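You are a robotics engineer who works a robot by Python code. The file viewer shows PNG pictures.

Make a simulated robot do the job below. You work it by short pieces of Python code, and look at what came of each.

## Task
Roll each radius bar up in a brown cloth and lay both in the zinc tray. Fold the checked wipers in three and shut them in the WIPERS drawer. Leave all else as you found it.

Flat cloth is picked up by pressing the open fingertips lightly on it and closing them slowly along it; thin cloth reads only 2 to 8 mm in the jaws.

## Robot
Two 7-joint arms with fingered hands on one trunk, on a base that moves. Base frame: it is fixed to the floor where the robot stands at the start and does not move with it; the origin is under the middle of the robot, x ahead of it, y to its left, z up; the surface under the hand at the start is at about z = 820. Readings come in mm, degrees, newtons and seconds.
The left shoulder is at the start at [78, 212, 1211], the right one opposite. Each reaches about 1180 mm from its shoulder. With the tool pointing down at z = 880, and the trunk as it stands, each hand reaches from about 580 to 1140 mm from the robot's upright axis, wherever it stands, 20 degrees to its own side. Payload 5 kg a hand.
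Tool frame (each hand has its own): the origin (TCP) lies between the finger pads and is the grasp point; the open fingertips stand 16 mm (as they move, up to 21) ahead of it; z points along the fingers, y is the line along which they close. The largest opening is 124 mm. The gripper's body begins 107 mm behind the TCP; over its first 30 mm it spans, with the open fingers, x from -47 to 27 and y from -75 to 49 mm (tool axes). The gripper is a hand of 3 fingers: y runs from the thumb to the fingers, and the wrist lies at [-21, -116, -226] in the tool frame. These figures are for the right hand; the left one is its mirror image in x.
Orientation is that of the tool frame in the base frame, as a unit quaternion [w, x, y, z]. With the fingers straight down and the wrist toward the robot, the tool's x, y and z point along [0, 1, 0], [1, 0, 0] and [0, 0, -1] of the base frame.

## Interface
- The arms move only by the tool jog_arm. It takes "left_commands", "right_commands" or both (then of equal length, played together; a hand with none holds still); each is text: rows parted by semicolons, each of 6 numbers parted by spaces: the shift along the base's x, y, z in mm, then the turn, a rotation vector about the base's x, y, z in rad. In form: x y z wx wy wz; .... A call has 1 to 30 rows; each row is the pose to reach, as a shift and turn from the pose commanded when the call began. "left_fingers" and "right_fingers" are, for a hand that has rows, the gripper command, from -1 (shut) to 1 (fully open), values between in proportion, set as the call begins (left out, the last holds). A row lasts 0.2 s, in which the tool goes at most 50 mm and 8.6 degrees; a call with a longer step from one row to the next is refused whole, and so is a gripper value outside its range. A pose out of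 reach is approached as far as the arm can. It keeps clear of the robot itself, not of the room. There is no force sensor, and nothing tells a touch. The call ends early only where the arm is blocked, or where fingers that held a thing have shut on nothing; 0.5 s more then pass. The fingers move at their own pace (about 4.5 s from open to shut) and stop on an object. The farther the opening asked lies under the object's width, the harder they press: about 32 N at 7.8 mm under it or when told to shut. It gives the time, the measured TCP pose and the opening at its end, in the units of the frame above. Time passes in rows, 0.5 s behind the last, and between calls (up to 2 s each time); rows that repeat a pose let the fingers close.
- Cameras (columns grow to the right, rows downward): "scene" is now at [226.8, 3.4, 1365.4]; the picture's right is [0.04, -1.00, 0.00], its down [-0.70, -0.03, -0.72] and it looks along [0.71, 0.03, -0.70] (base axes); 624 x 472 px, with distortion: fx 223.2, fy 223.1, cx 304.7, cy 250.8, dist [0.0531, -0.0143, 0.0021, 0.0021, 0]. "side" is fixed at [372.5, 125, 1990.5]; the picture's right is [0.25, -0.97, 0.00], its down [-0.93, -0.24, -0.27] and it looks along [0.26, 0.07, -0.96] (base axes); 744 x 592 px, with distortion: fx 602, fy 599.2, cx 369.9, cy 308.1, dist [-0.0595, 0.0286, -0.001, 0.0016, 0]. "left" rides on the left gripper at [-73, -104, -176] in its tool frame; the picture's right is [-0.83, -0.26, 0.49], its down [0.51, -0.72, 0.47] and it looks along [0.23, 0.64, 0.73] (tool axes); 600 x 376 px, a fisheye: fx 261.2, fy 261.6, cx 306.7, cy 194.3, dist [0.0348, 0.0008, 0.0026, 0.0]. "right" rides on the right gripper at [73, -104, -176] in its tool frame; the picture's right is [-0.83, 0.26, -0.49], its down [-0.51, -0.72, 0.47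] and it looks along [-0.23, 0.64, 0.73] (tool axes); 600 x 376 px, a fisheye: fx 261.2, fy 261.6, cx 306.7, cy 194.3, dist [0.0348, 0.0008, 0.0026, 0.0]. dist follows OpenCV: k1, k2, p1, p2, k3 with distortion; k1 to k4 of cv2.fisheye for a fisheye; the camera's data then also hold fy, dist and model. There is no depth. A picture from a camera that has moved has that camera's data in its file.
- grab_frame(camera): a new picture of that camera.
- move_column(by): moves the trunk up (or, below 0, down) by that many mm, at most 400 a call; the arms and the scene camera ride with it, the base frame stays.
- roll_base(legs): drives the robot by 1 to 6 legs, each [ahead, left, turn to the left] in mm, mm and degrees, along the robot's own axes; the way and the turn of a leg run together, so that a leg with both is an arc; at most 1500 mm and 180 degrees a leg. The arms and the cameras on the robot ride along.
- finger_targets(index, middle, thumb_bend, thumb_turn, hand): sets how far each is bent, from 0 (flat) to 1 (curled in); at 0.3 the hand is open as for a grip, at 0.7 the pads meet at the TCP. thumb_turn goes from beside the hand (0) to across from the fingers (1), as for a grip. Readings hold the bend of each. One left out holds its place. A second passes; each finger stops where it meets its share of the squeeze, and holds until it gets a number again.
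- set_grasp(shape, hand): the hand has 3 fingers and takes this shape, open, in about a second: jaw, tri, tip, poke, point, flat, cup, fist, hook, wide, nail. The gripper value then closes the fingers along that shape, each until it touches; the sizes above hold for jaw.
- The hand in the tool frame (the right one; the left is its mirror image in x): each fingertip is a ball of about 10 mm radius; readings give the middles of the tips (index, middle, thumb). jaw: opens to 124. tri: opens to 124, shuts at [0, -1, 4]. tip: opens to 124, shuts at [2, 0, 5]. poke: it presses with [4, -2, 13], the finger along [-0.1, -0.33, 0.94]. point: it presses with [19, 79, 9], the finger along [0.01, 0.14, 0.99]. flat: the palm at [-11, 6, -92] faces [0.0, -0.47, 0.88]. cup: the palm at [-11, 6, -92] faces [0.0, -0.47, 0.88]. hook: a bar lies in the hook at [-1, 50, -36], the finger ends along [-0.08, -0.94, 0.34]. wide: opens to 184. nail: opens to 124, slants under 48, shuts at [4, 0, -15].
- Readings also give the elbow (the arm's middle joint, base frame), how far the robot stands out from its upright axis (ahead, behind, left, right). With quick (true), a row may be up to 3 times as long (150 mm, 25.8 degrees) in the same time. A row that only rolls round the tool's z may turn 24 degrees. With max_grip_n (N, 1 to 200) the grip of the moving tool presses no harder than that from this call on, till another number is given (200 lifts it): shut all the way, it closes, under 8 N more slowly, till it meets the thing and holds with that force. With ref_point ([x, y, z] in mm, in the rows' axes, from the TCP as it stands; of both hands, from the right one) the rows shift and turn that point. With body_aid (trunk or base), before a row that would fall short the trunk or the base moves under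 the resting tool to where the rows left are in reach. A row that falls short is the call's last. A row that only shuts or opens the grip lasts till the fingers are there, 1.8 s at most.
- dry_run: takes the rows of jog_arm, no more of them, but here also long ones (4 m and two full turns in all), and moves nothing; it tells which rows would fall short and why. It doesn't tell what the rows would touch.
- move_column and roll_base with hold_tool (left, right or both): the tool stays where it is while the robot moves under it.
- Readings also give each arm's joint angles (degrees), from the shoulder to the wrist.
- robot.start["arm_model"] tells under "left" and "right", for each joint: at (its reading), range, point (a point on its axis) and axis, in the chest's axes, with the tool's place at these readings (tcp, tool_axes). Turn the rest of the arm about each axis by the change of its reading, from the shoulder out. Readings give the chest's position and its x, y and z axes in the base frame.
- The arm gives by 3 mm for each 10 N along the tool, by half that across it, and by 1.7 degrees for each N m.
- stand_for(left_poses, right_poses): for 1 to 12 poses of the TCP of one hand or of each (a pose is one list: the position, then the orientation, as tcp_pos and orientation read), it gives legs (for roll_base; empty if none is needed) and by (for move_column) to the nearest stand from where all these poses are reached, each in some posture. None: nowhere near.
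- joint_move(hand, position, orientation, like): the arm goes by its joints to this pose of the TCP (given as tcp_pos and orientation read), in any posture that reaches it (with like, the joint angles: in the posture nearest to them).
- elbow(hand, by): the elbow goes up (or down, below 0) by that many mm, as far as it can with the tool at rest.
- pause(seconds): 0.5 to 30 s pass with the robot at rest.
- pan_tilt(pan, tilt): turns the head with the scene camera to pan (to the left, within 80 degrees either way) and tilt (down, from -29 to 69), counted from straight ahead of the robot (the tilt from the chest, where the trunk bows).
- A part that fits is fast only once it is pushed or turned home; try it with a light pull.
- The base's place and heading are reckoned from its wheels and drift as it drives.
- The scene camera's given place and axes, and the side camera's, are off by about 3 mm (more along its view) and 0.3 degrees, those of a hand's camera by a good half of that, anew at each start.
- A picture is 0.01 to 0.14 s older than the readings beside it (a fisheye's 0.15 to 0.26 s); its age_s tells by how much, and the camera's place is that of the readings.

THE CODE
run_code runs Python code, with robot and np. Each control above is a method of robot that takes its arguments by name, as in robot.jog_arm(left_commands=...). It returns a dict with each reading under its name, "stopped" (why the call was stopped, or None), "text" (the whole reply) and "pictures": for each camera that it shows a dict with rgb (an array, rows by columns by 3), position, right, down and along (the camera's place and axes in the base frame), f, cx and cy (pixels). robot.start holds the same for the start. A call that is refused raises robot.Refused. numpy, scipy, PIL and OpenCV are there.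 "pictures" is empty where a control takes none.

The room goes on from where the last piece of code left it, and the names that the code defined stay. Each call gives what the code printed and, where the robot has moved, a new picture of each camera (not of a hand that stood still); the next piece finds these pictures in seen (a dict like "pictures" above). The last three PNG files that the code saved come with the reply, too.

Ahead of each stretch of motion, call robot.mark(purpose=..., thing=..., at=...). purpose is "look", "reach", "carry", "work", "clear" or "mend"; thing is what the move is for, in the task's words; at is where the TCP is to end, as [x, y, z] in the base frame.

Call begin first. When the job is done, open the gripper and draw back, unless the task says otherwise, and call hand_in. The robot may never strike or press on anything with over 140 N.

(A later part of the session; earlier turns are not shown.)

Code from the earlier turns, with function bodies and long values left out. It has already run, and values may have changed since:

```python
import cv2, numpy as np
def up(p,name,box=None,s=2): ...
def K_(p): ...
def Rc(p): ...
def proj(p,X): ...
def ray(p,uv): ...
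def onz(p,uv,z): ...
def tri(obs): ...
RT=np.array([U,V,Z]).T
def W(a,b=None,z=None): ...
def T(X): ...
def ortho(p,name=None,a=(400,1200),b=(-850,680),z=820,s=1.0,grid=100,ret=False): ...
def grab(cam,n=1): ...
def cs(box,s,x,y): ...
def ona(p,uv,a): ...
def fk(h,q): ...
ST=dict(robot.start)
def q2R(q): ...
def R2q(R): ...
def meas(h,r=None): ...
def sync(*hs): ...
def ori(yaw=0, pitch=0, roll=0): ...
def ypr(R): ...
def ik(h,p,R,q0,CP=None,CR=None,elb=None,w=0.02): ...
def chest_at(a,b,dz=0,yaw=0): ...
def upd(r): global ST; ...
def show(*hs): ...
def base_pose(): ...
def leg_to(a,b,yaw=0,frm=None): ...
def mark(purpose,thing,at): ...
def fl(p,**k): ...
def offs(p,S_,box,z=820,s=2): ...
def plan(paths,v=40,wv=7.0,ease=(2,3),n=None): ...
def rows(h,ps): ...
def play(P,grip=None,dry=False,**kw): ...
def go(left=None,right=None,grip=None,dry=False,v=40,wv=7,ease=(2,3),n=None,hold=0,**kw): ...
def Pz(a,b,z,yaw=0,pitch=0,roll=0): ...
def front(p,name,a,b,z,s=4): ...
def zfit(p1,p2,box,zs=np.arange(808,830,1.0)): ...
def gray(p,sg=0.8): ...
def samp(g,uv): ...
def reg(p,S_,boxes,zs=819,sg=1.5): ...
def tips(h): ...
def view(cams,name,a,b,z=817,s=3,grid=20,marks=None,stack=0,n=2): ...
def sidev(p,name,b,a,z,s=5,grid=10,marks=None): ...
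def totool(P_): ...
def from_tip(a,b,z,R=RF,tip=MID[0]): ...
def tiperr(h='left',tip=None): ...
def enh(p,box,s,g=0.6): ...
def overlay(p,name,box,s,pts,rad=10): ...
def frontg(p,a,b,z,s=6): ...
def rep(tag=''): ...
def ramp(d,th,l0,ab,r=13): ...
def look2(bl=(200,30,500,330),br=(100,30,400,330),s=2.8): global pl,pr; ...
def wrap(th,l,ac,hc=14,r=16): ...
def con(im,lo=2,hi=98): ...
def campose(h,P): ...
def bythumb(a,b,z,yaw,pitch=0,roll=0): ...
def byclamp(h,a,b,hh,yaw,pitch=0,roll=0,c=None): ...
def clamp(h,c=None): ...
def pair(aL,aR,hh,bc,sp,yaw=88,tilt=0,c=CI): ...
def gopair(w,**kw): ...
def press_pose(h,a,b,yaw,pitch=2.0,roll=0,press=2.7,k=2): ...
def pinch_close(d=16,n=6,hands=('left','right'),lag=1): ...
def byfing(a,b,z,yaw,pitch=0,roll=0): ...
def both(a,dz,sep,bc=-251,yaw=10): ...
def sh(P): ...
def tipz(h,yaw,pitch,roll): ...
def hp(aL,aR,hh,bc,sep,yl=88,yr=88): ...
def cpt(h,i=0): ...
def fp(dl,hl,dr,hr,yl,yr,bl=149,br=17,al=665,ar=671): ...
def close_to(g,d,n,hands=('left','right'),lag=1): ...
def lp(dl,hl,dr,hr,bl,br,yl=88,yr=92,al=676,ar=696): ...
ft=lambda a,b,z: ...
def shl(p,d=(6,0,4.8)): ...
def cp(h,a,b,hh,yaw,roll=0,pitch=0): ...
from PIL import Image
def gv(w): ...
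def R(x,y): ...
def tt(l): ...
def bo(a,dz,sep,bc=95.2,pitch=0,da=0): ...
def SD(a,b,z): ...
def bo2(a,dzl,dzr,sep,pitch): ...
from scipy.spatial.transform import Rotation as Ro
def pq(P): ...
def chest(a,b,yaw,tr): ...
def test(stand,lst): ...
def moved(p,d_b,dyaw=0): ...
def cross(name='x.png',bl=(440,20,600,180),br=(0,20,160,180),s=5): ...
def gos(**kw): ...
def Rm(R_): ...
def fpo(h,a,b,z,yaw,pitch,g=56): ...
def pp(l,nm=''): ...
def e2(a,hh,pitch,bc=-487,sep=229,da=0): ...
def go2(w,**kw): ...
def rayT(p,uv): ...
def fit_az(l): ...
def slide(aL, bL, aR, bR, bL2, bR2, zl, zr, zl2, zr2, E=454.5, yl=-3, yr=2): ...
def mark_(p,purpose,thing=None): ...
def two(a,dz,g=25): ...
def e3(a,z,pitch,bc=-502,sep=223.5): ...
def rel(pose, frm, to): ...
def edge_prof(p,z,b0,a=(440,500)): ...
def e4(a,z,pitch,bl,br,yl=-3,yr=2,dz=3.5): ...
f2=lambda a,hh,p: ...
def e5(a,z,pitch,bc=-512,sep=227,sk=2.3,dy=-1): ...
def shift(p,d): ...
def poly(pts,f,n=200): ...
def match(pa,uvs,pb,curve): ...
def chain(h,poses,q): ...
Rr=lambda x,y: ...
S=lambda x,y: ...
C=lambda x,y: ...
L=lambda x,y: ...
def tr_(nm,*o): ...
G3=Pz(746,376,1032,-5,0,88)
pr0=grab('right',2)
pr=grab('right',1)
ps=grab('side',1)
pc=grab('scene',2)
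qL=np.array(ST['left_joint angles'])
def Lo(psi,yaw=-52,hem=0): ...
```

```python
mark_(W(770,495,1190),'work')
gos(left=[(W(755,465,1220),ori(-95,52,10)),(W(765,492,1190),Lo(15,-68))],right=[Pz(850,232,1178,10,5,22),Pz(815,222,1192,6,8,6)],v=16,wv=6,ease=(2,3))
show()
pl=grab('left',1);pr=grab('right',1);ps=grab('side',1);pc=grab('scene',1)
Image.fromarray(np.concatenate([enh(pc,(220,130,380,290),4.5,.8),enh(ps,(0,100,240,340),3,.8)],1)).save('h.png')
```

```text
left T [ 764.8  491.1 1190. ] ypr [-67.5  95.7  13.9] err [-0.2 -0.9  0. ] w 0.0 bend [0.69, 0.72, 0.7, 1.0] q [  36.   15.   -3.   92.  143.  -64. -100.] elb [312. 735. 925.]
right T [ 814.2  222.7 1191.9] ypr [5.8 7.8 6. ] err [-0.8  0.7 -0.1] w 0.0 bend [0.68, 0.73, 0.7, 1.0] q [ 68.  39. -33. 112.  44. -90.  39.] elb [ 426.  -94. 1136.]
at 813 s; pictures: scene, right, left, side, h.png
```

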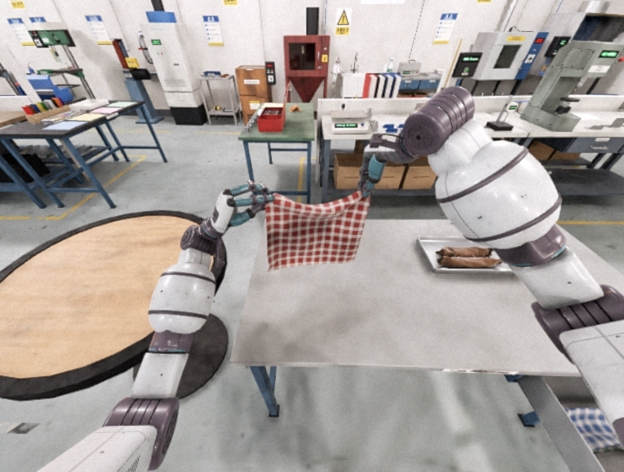

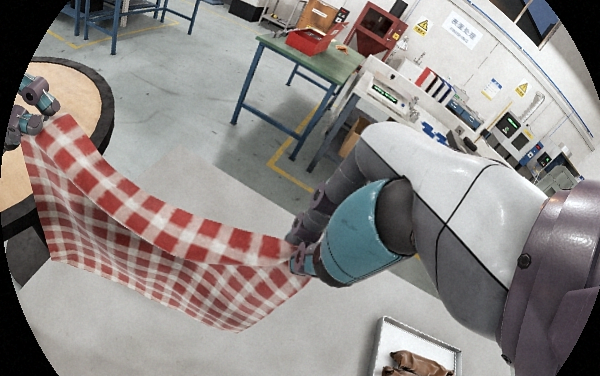

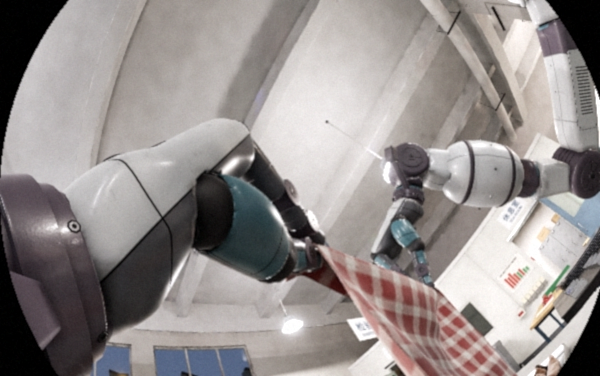

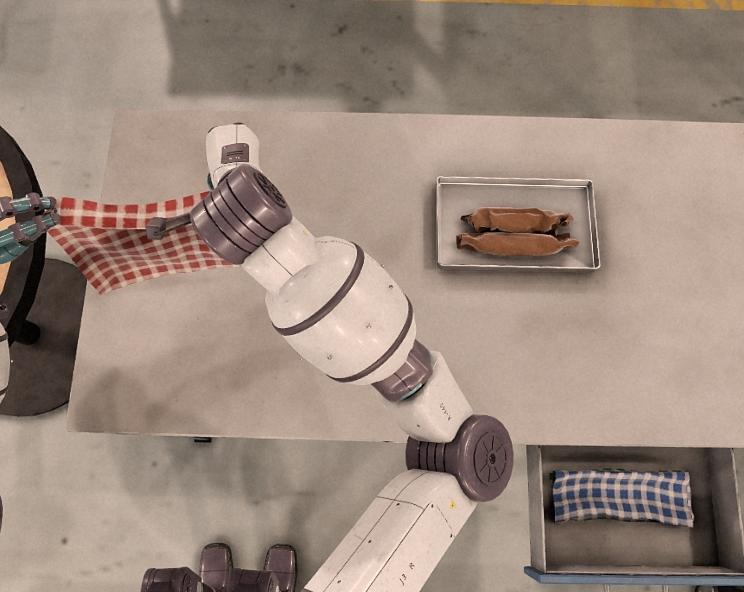

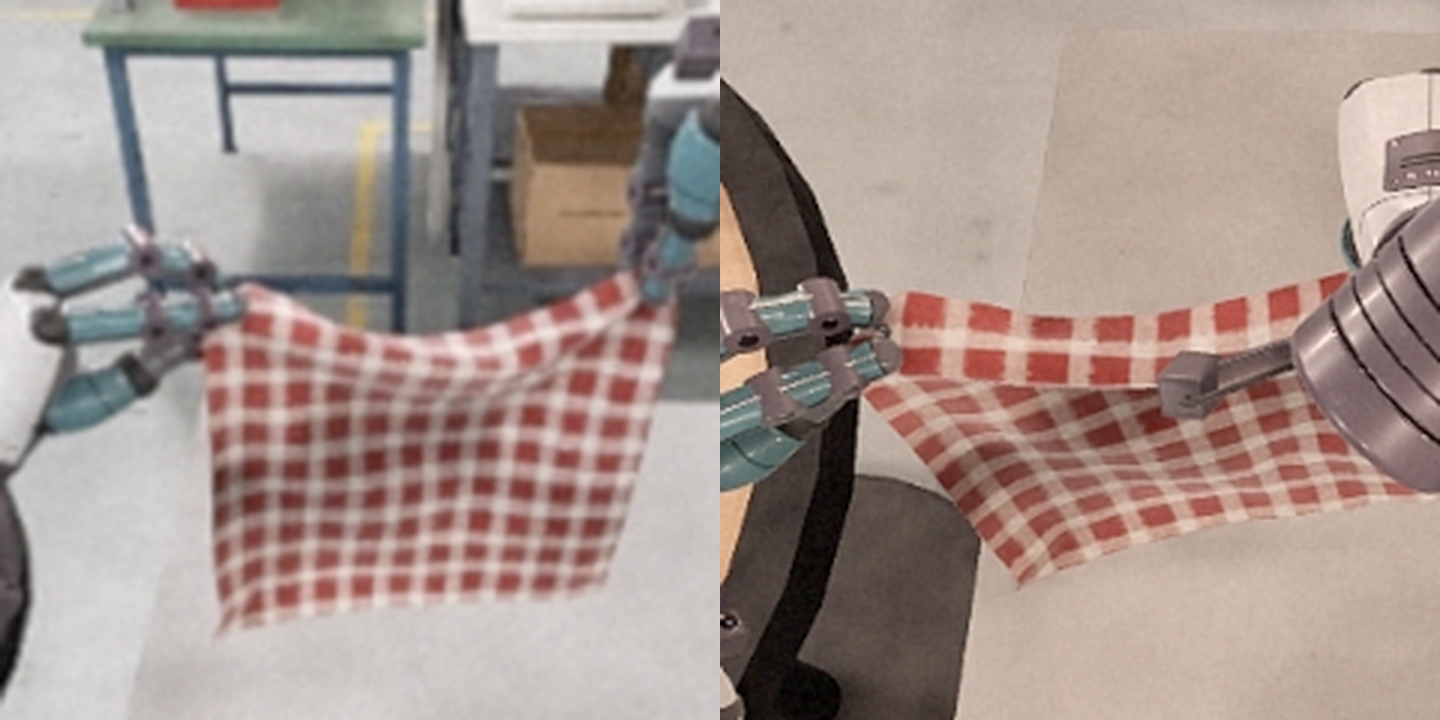

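```python
qL=np.array(ST['left_joint angles']);qR=np.array(ST['right_joint angles'])
CP,CR=chest(-255,380,0,120)
seq=[(485,300,75,5),(520,262,75,0),(635,201,75,-5),(614,171,72,0),(559,151,68,5),(494,108,64,10),(456,62,60,12),(482,68,58,5),(520,70,56,-5),(550,54,55,-14),(560,42,55,-20)]
ql,qr=qL,qR
for a_,h_,pL,pR in seq:
    ql,e,p1=ik('left',W(a_+5,520,817+h_),ori(-55,pL,0),ql,CP,CR,elb=1000,w=.002); qr,e_,p2=ik('right',W(a_,230,821+h_),ori(2,pR,0),qr,CP,CR,elb=1000,w=.002)
    print(a_,h_,round(e,1),ql.round().astype(int).tolist(),T(p1[3]).round(),T(p1[5]).round(),'|',round(e_,1),qr.round().astype(int).tolist())
pl=grab('left',2);pr=grab('right',3);ps=grab('side',3);pc=grab('scene',5)
Image.fromarray(np.concatenate([enh(pc,(255,180,380,280),7,.8),enh(pr,(0,90,330,350),700/260,.8)],1)).save('h.png')
```

```text
485 300 0.0 [35, 34, -17, 97, 146, -35, -95] [-53. 853. 976.] [ 365.  735. 1063.] | 0.0 [57, 23, -24, 113, 23, -101, 29]
520 262 0.0 [38, 34, -22, 88, 153, -38, -104] [-27. 845. 983.] [ 400.  735. 1025.] | 0.0 [56, 16, -19, 104, 18, -101, 21]
635 201 0.0 [52, 23, -23, 58, 151, -53, -110] [  75.  764. 1005.] [515. 735. 964.] | 0.0 [63, 6, -13, 77, 10, -91, 9]
614 171 0.0 [49, 25, -25, 62, 151, -51, -110] [ 55. 780. 996.] [493. 737. 948.] | 0.0 [56, 6, -12, 85, 8, -87, 10]
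559 151 0.0 [43, 32, -29, 73, 154, -44, -110] [  5. 828. 990.] [437. 739. 945.] | 0.0 [49, 16, -21, 97, 13, -83, 21]
494 108 0.0 [37, 37, -33, 82, 158, -38, -114] [-47. 867. 989.] [371. 740. 920.] | 0.0 [43, 29, -33, 108, 14, -75, 36]
456 62 0.0 [33, 40, -36, 85, 160, -36, -117] [-73. 885. 992.] [333. 740. 891.] | 0.0 [40, 36, -40, 111, 10, -69, 46]
482 68 0.0 [37, 40, -38, 83, 158, -35, -114] [ -48.  883. 1002.] [360. 739. 906.] | 0.0 [46, 33, -39, 105, 18, -74, 41]
520 70 0.0 [42, 38, -39, 77, 153, -36, -109] [ -16.  868. 1007.] [398. 738. 917.] | 0.0 [51, 26, -35, 94, 25, -82, 32]
550 54 0.0 [45, 35, -39, 70, 150, -39, -108] [  10.  844. 1005.] [428. 738. 905.] | 0.0 [55, 19, -31, 81, 25, -87, 23]
560 42 0.0 [46, 33, -39, 66, 150, -41, -109] [  19.  831. 1001.] [438. 738. 893.] | 0.0 [57, 13, -26, 73, 22, -91, 18]
at 816 s; pictures: h.png
```

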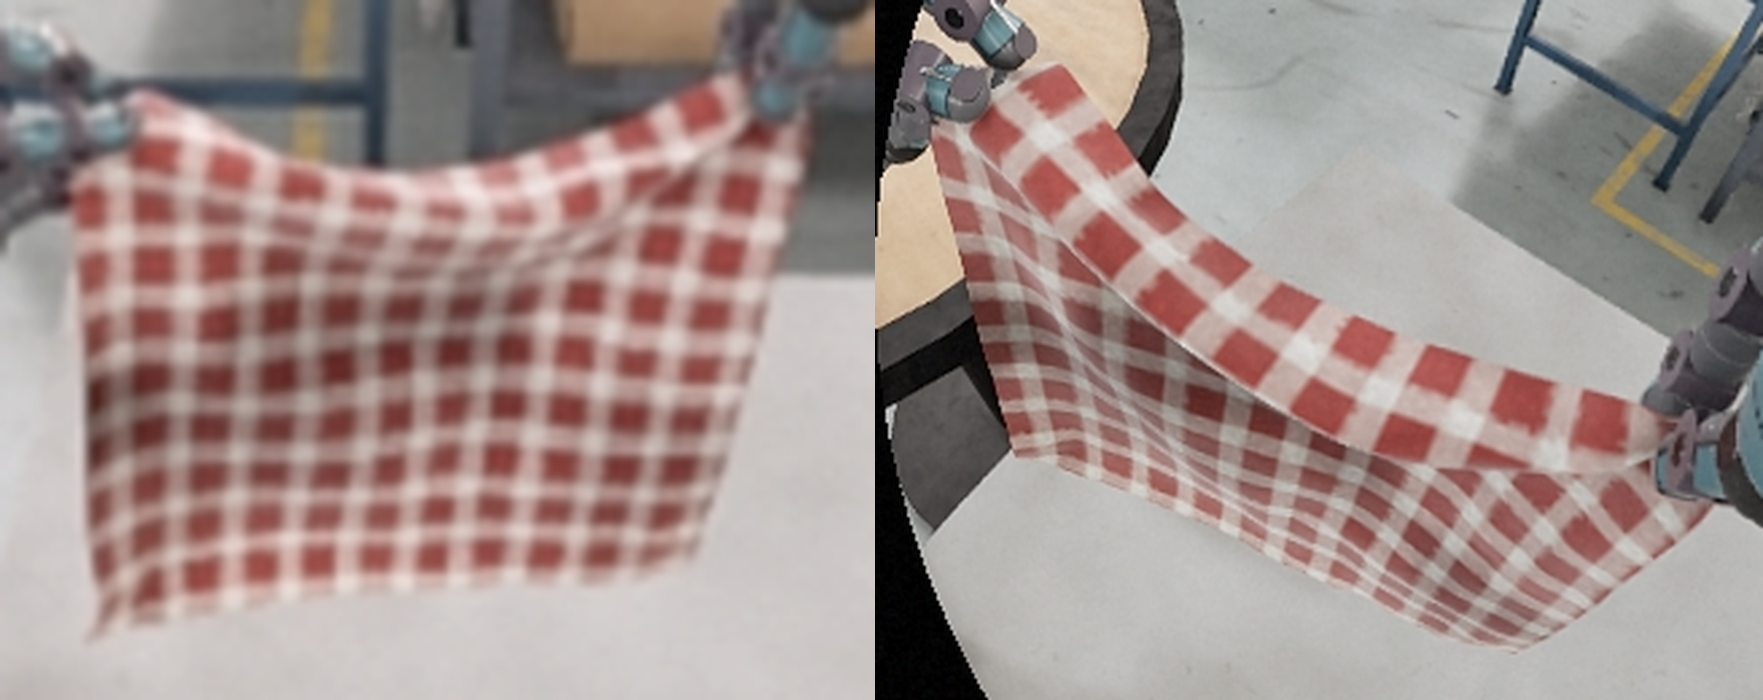

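```python
mark_(W(440,525,1160),'carry')
gos(left=[(W(768,549,1160),ori(-55,78,0))],right=[Pz(760,261,1160,2,8,0)],v=14,wv=5,ease=(2,3))
show()
r=upd(robot.roll_base(legs=[leg_to(-255,380,0)])); sync(); print(base_pose())
show()
pl=grab('left',1);pr=grab('right',2);ps=grab('side',2);pc=grab('scene',2)
Image.fromarray(np.concatenate([enh(pc,(230,170,390,300),5.4,.8),enh(pr,(0,90,400,376),702/286,.8)],1)).save('h.png')
```

```text
left T [ 767.4  547.5 1160.4] ypr [-55.3  78.   -0.1] err [-0.6 -1.5  0.4] w 0.0 bend [0.69, 0.72, 0.7, 1.0] q [ 28.  28.  -5. 106. 132. -38. -82.] elb [238. 840. 939.]
right T [ 759.8  262.4 1159.9] ypr [1.9 8.1 0.2] err [-0.2  1.4 -0.1] w 0.0 bend [0.68, 0.73, 0.7, 1.0] q [ 67.  37. -39. 121.  34. -98.  47.] elb [ 427.  -81. 1119.]
(np.float64(-254.81292856388174), np.float64(376.1614300226674), 0.1999999999999993)
left T [ 438.9  530.1 1160.4] ypr [-54.4  78.2  -0.1] err [0. 0. 0.] w 0.0 bend [0.69, 0.72, 0.7, 1.0] q [ 28.  28.  -5. 106. 132. -38. -82.] elb [-95. 813. 939.]
right T [ 435.4  244.1 1159.7] ypr [2.8 8.1 0.1] err [0. 0. 0.] w 0.0 bend [0.68, 0.73, 0.7, 1.0] q [ 67.  37. -39. 121.  34. -98.  47.] elb [ 107. -104. 1119.]
at 821 s; pictures: scene, right, left, side, h.png
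```

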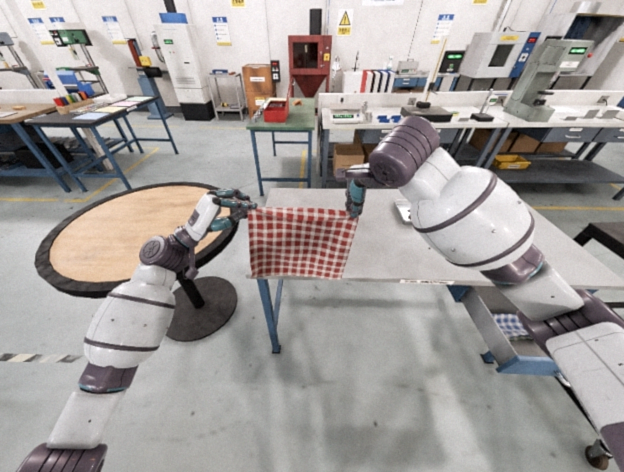

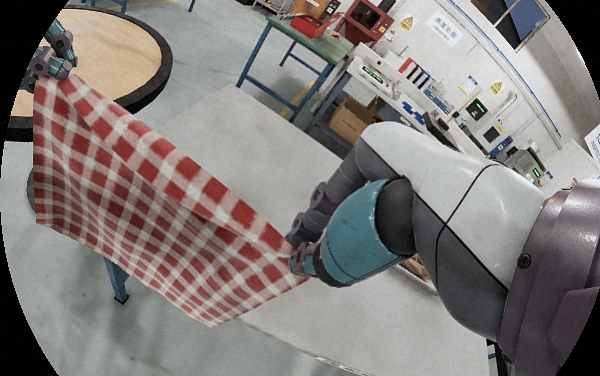

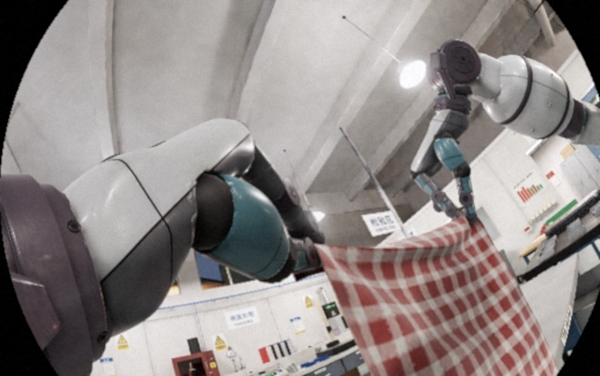

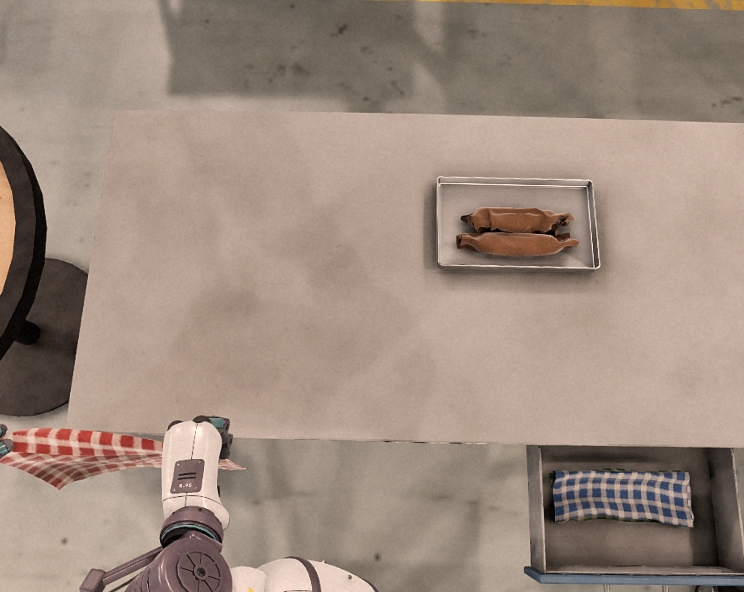

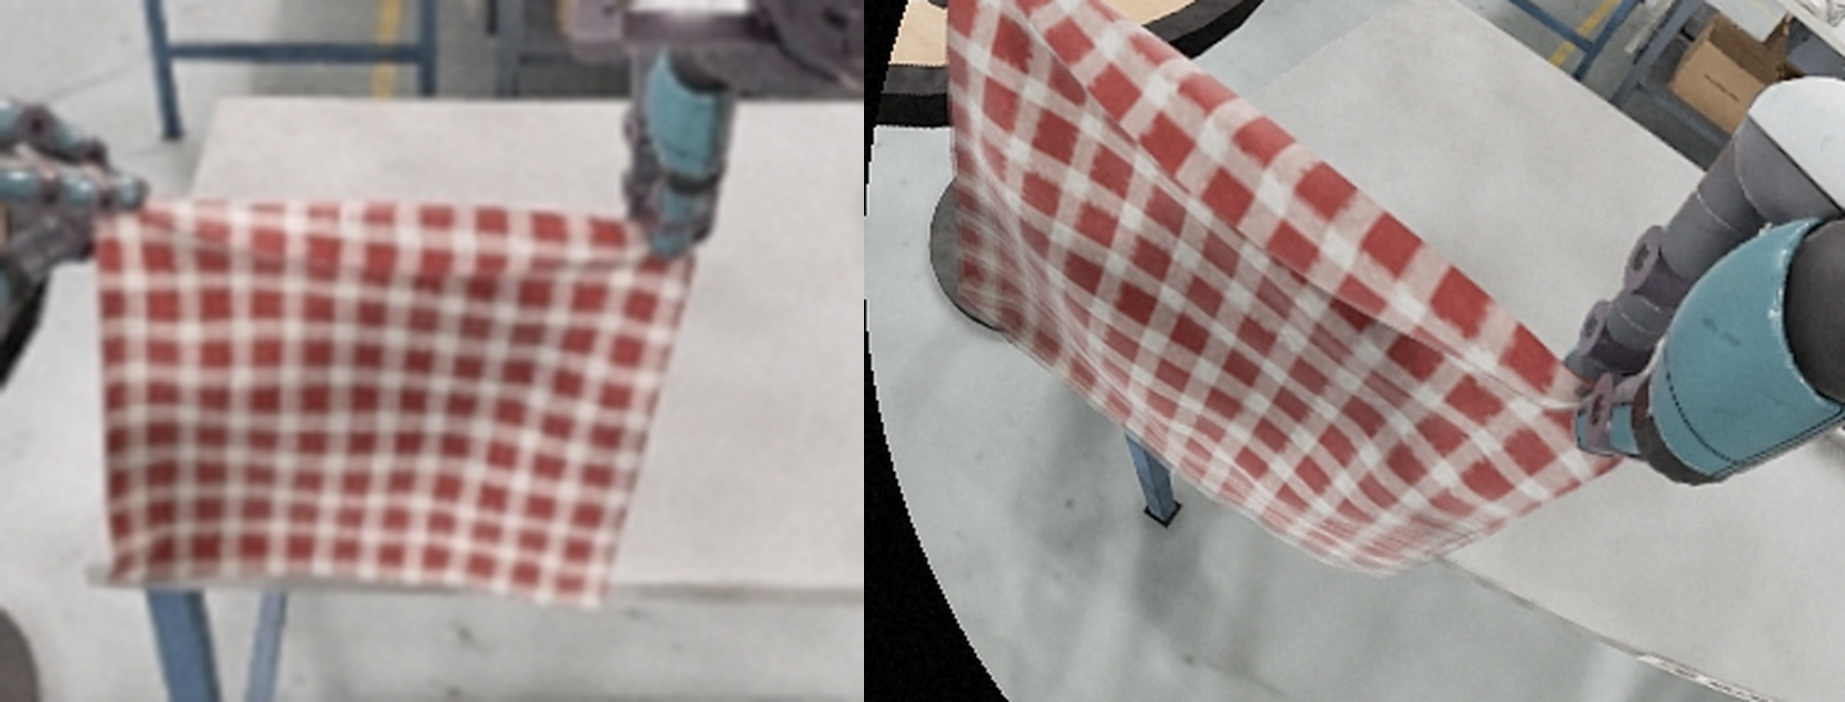

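```python
pr=grab('right',3);ps=grab('side',3);pc=grab('scene',5)
im2,_=ortho(pr,a=(400,560),b=(-100,700),z=822.3,s=2.2,grid=20,ret=True)
im3,_=ortho(pc,a=(400,560),b=(-100,700),z=820,s=2.2,grid=20,ret=True)
im4,_=ortho(ps,a=(400,560),b=(-100,700),z=817,s=2.2,grid=20,ret=True)
Image.fromarray(np.vstack([im2,im3,im4])).save('v.png')
Image.fromarray(np.concatenate([enh(pc,(240,195,370,295),6,.8),enh(pr,(20,180,320,350),600/170,.8)],1)).save('h.png')
```

```text
at 824 s; pictures: v.png, h.png
```

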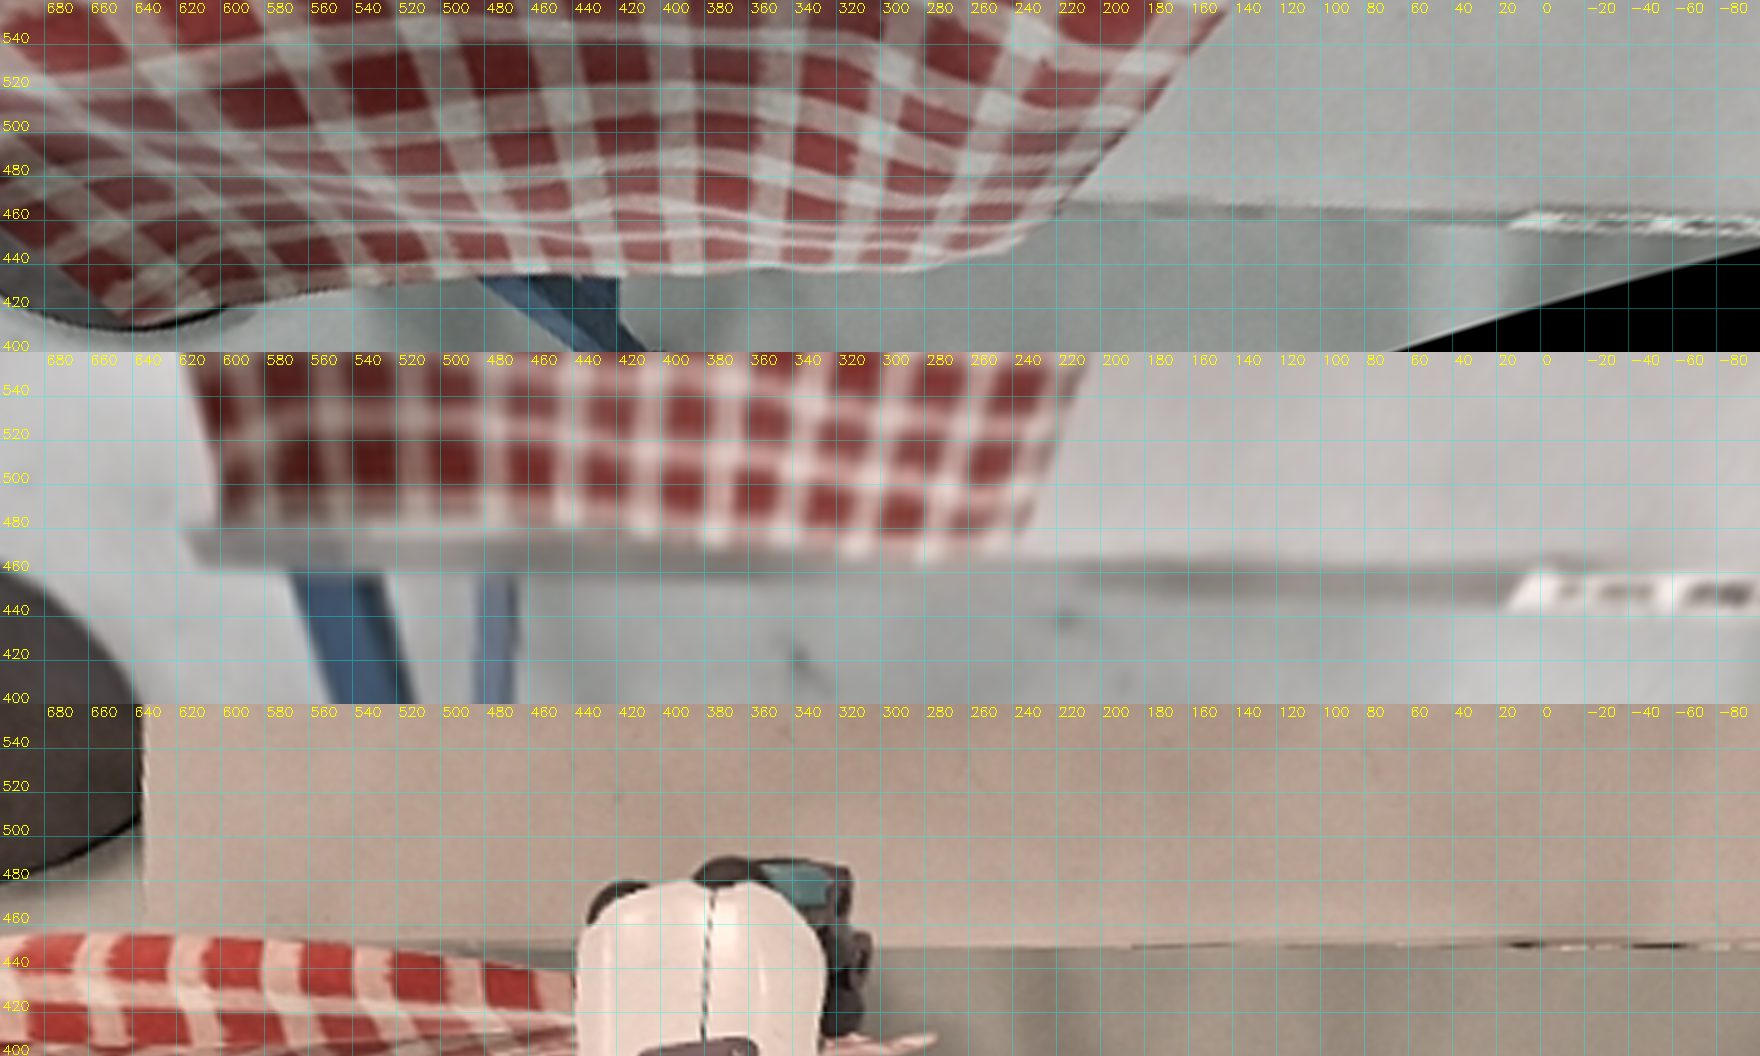

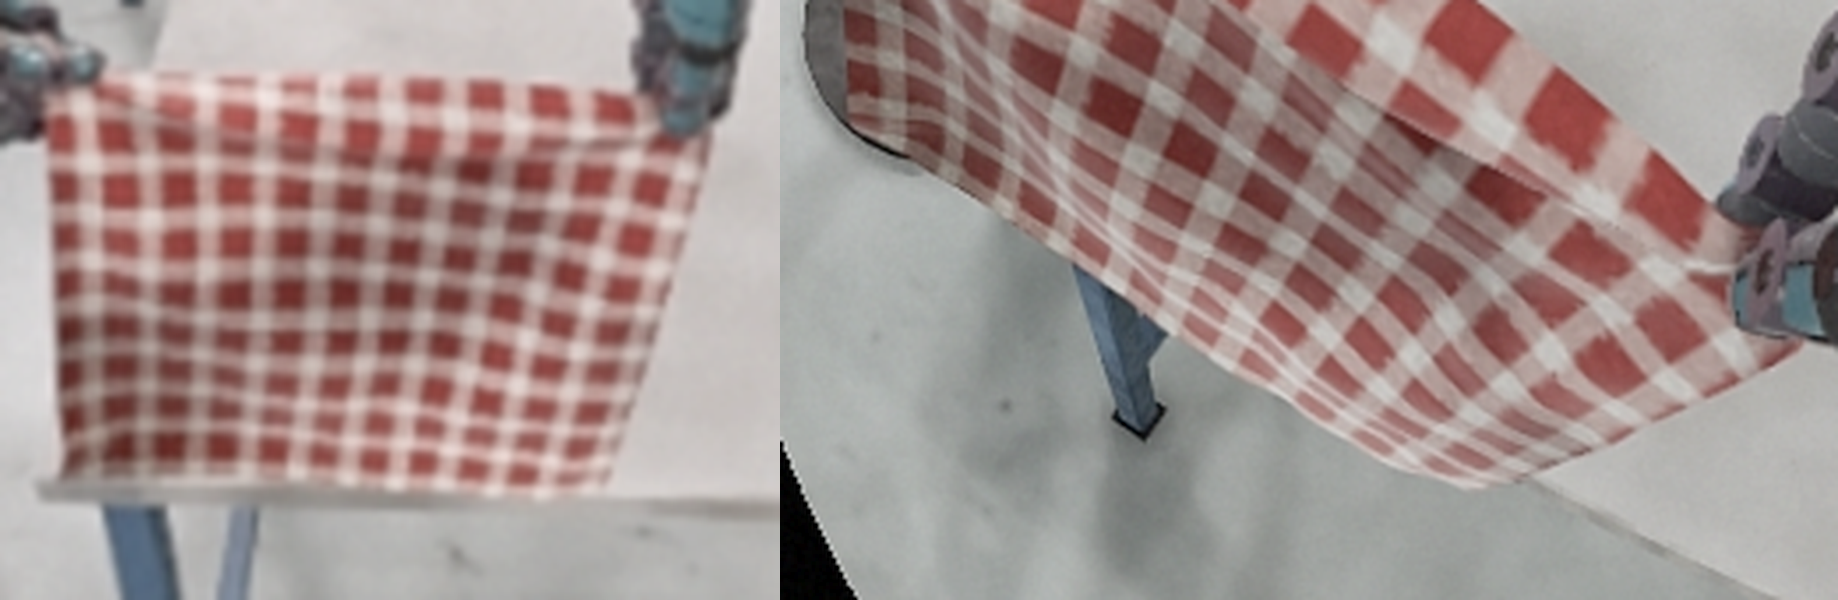

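```python
C=lambda x,y:(240+x/6-.42,195+y/6-.42); k=600/170; Rr=lambda x,y:(20+(x-780)/k-.36,180+y/k-.36)
tr_('BL',(pc,C(60,481)),(pr,Rr(845,135)))
tr_('BR',(pc,C(606,490)),(pr,Rr(1478,490)))
tr_('x1',(pc,C(100,425)),(pr,Rr(895,105)))
tr_('x10',(pc,C(603,452)),(pr,Rr(1515,458)))
print(T(pc['position']))
```

```text
BL [382.4 561.9 936.3] [[0.0, 0.0], [-0.1, -0.1]]
BR [435.7 244.4 864.9] [[0.2, -0.0], [-0.3, -0.1]]
x1 [400.5 538.6 962.3] [[0.1, 0.1], [-0.1, -0.3]]
x10 [455.3 241.  878.5] [[1.4, -0.1], [-2.6, -1.4]]
[ -98.1  377.1 1511.7]
at 824 s; pictures: none, as the robot has not moved
```

```python
Image.fromarray(enh(ps,(0,410,270,510),7,.8)).save('s.png')
tr_('BL',(pc,C(60,481)),(shift(ps,(26,-20,2)),(63,487)))
tr_('BR',(pc,C(606,490)),(shift(ps,(20,-20,2)),(246,468)))
```

```text
BL [376.6 552.4 937.9] [[2.5, 1.1], [-5.4, -1.0]]
BR [414.6 244.8 886.8] [[1.4, 0.7], [-2.7, -1.4]]
at 824 s; pictures: s.png
```

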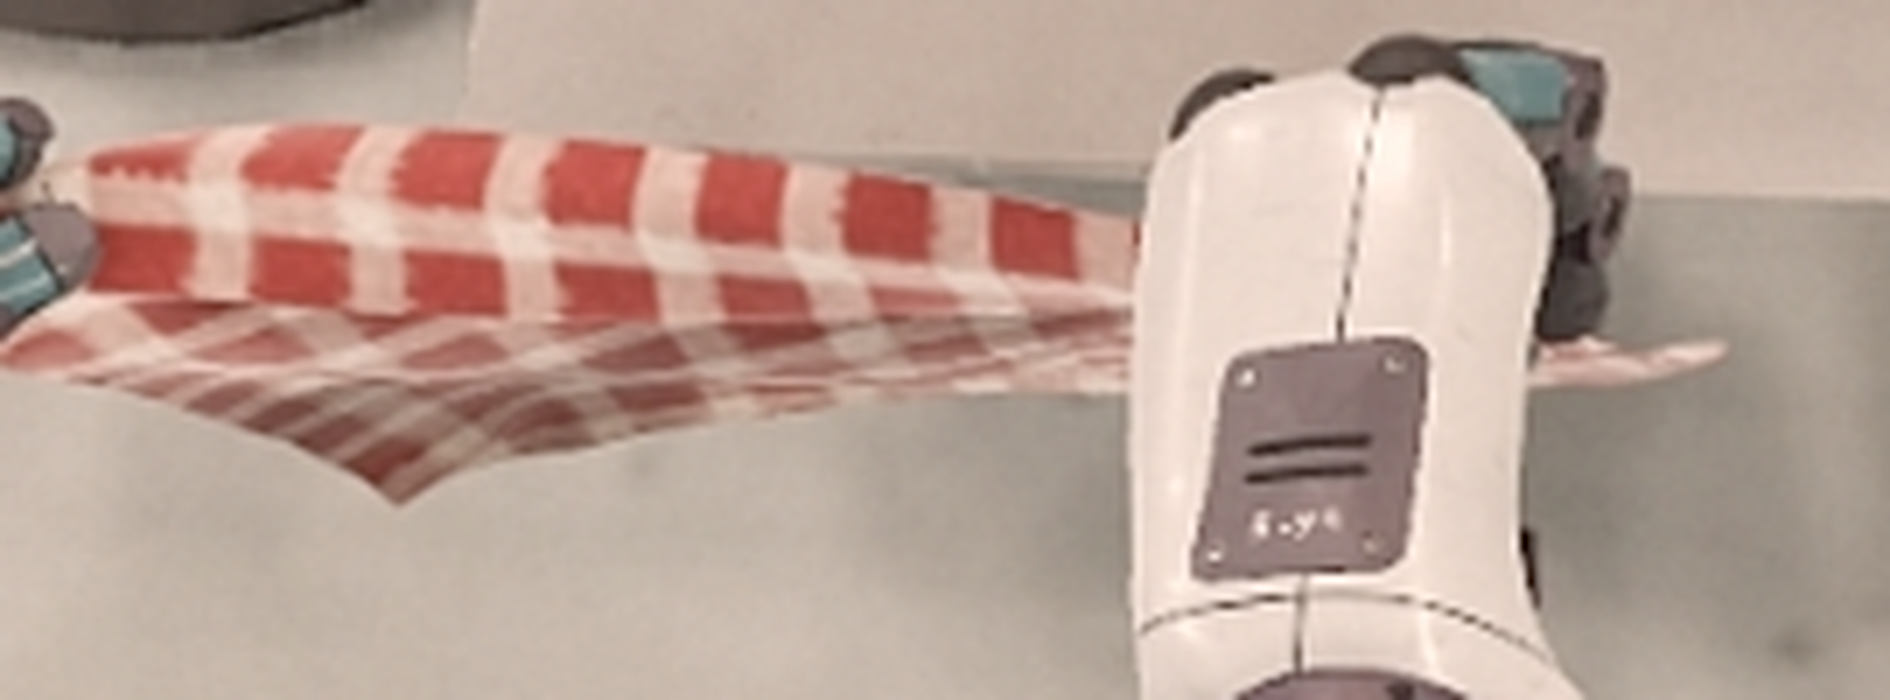

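```python
def z2(l,r_,bl=527,br=241):
    return (W(l[0],bl,817+l[1]),ori(-54,l[2],0)),Pz(r_[0],br,821+r_[1],3,r_[2],0)
path=[z2((450,190,76),(437,221,8)),z2((490,170,75),(474,201,4)),z2((640,168,74),(622,199,-5))]
go(left=[x[0] for x in path],right=[x[1] for x in path],dry=True,v=24)
mark_(path[-1][1][0],'work')
go2(path,v=24,wv=5,ease=(2,3))
show()
view(['side','right'],'v.png',(430,680),(180,620),820,2.4)
```

```text
DRY 18 every row is in reach
left fingertips at the last pose, as now bent (base frame): [[504.0, 646.0, 988.0], [519.0, 668.0, 984.0], [506.0, 656.0, 975.0]]
right fingertips at the last pose, as now bent (base frame): [[553.0, 385.0, 1014.0], [554.0, 357.0, 1018.0], [542.0, 370.0, 1017.0]]
left T [639.7 525.7 984.1] ypr [-54.4  74.2  -0.1] err [-0.3 -1.3 -0.9] w 0.0 bend [0.69, 0.72, 0.7, 1.0] q [  50.   14.   -7.   54.  131.  -61. -105.] elb [ 73. 704. 983.]
right T [ 621.8  241.3 1018.2] ypr [ 2.8 -5.1  0. ] err [-0.2  0.3 -1.8] w 0.0 bend [0.68, 0.73, 0.7, 1.0] q [ 72.  24. -44.  79.  36. -83.  31.] elb [ 168.   -8. 1122.]
at 831 s; pictures: scene, right, left, side, v.png
```

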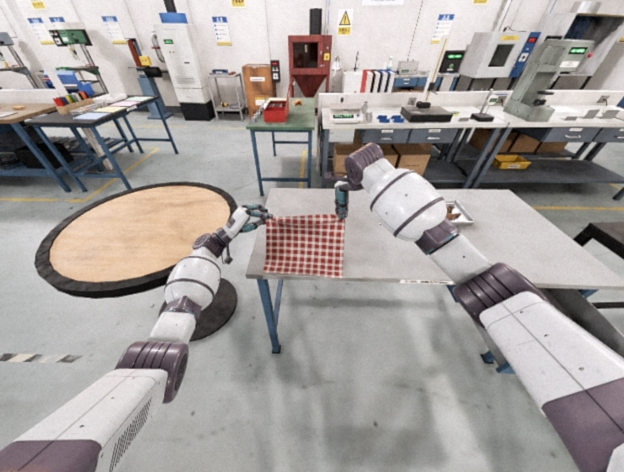

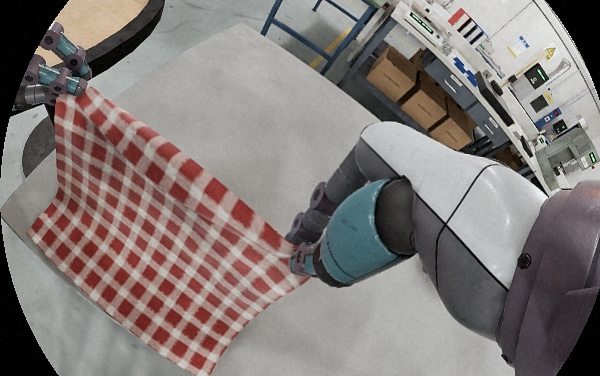

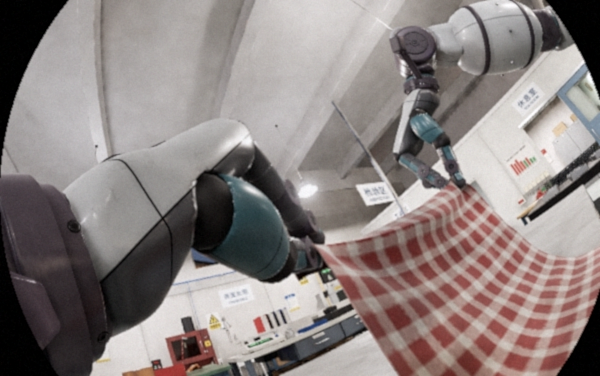

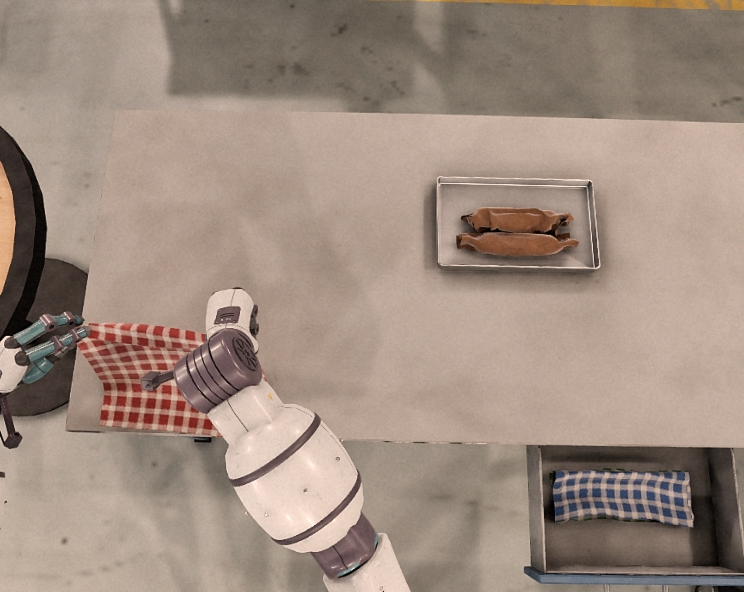

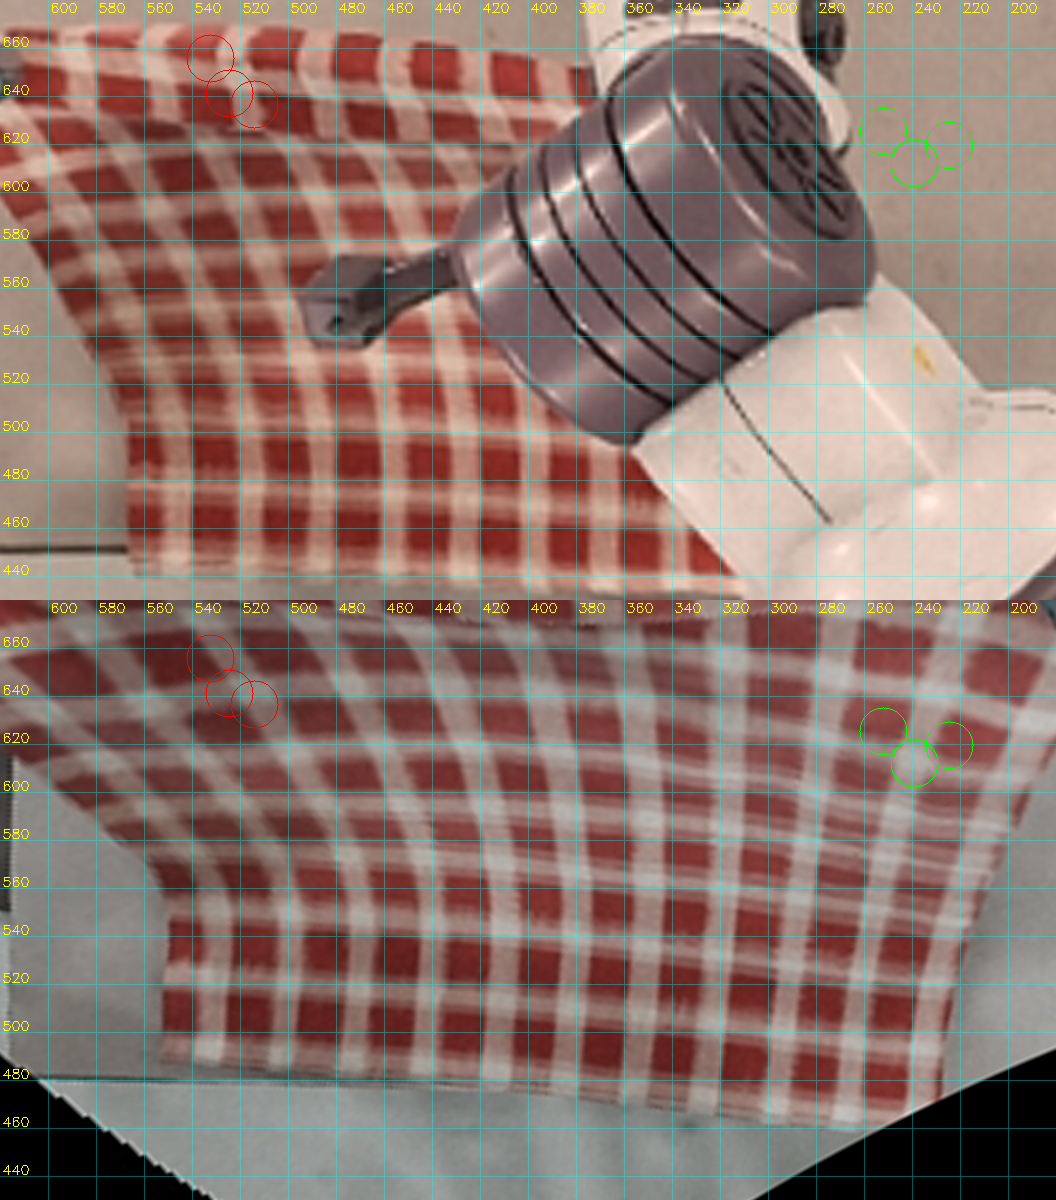

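```python
view(['side','right','scene'],'v.png',(430,640),(180,620),821,2.4)
```

```text
at 831 s; pictures: v.png
```

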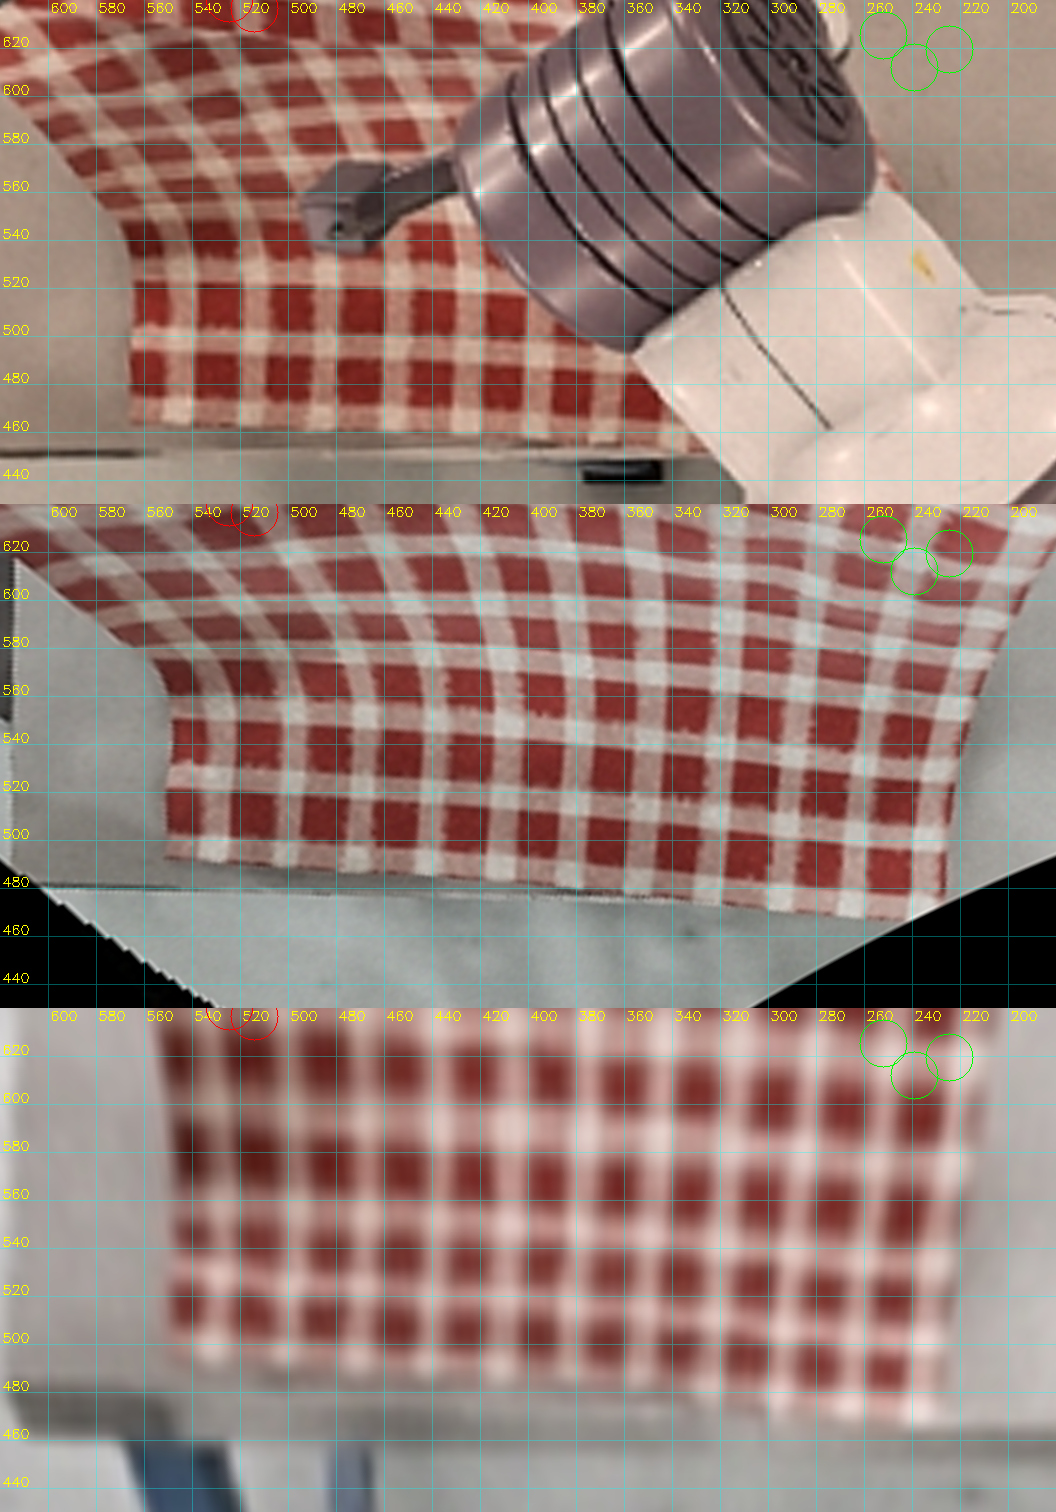

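```python
go2([z2((645,172,74),(632,214,-5))],v=10,ease=(1,2))
pa=grab('right',1)
path=[z2((624,142,72),(605,184,0)),z2((573,128,68),(545,164,5)),z2((518,93,64),(478,120,10)),z2((496,57,60),(452,70,12))]
go(left=[x[0] for x in path],right=[x[1] for x in path],dry=True,v=22)
mark_(path[-1][1][0],'work')
go2(path,v=22,wv=5,ease=(2,3))
show()
view([pa,'side'],'v.png',(400,640),(180,620),822,2.4,n=1)
look2((200,0,600,376),(0,0,400,376),2.2)
```

```text
DRY 14 every row is in reach
left fingertips at the last pose, as now bent (base frame): [[364.0, 613.0, 875.0], [378.0, 635.0, 872.0], [364.0, 626.0, 864.0]]
right fingertips at the last pose, as now bent (base frame): [[389.0, 347.0, 886.0], [388.0, 319.0, 888.0], [378.0, 332.0, 885.0]]
left T [495.4 525.3 873.3] ypr [-54.1  60.3  -0.2] err [-0.6 -1.7 -0.7] w 0.0 bend [0.69, 0.72, 0.7, 1.0] q [ 30.  23. -11.  78. 125. -49. -97.] elb [-76. 769. 923.]
right T [451.9 242.4 890.1] ypr [ 3.  12.   0.4] err [-0.1  1.4 -0.9] w 0.0 bend [0.68, 0.73, 0.7, 1.0] q [ 45.  38. -46. 112.  12. -69.  51.] elb [  -4. -110. 1016.]
at 836 s; pictures: scene, right, left, side, v.png, h.png
```

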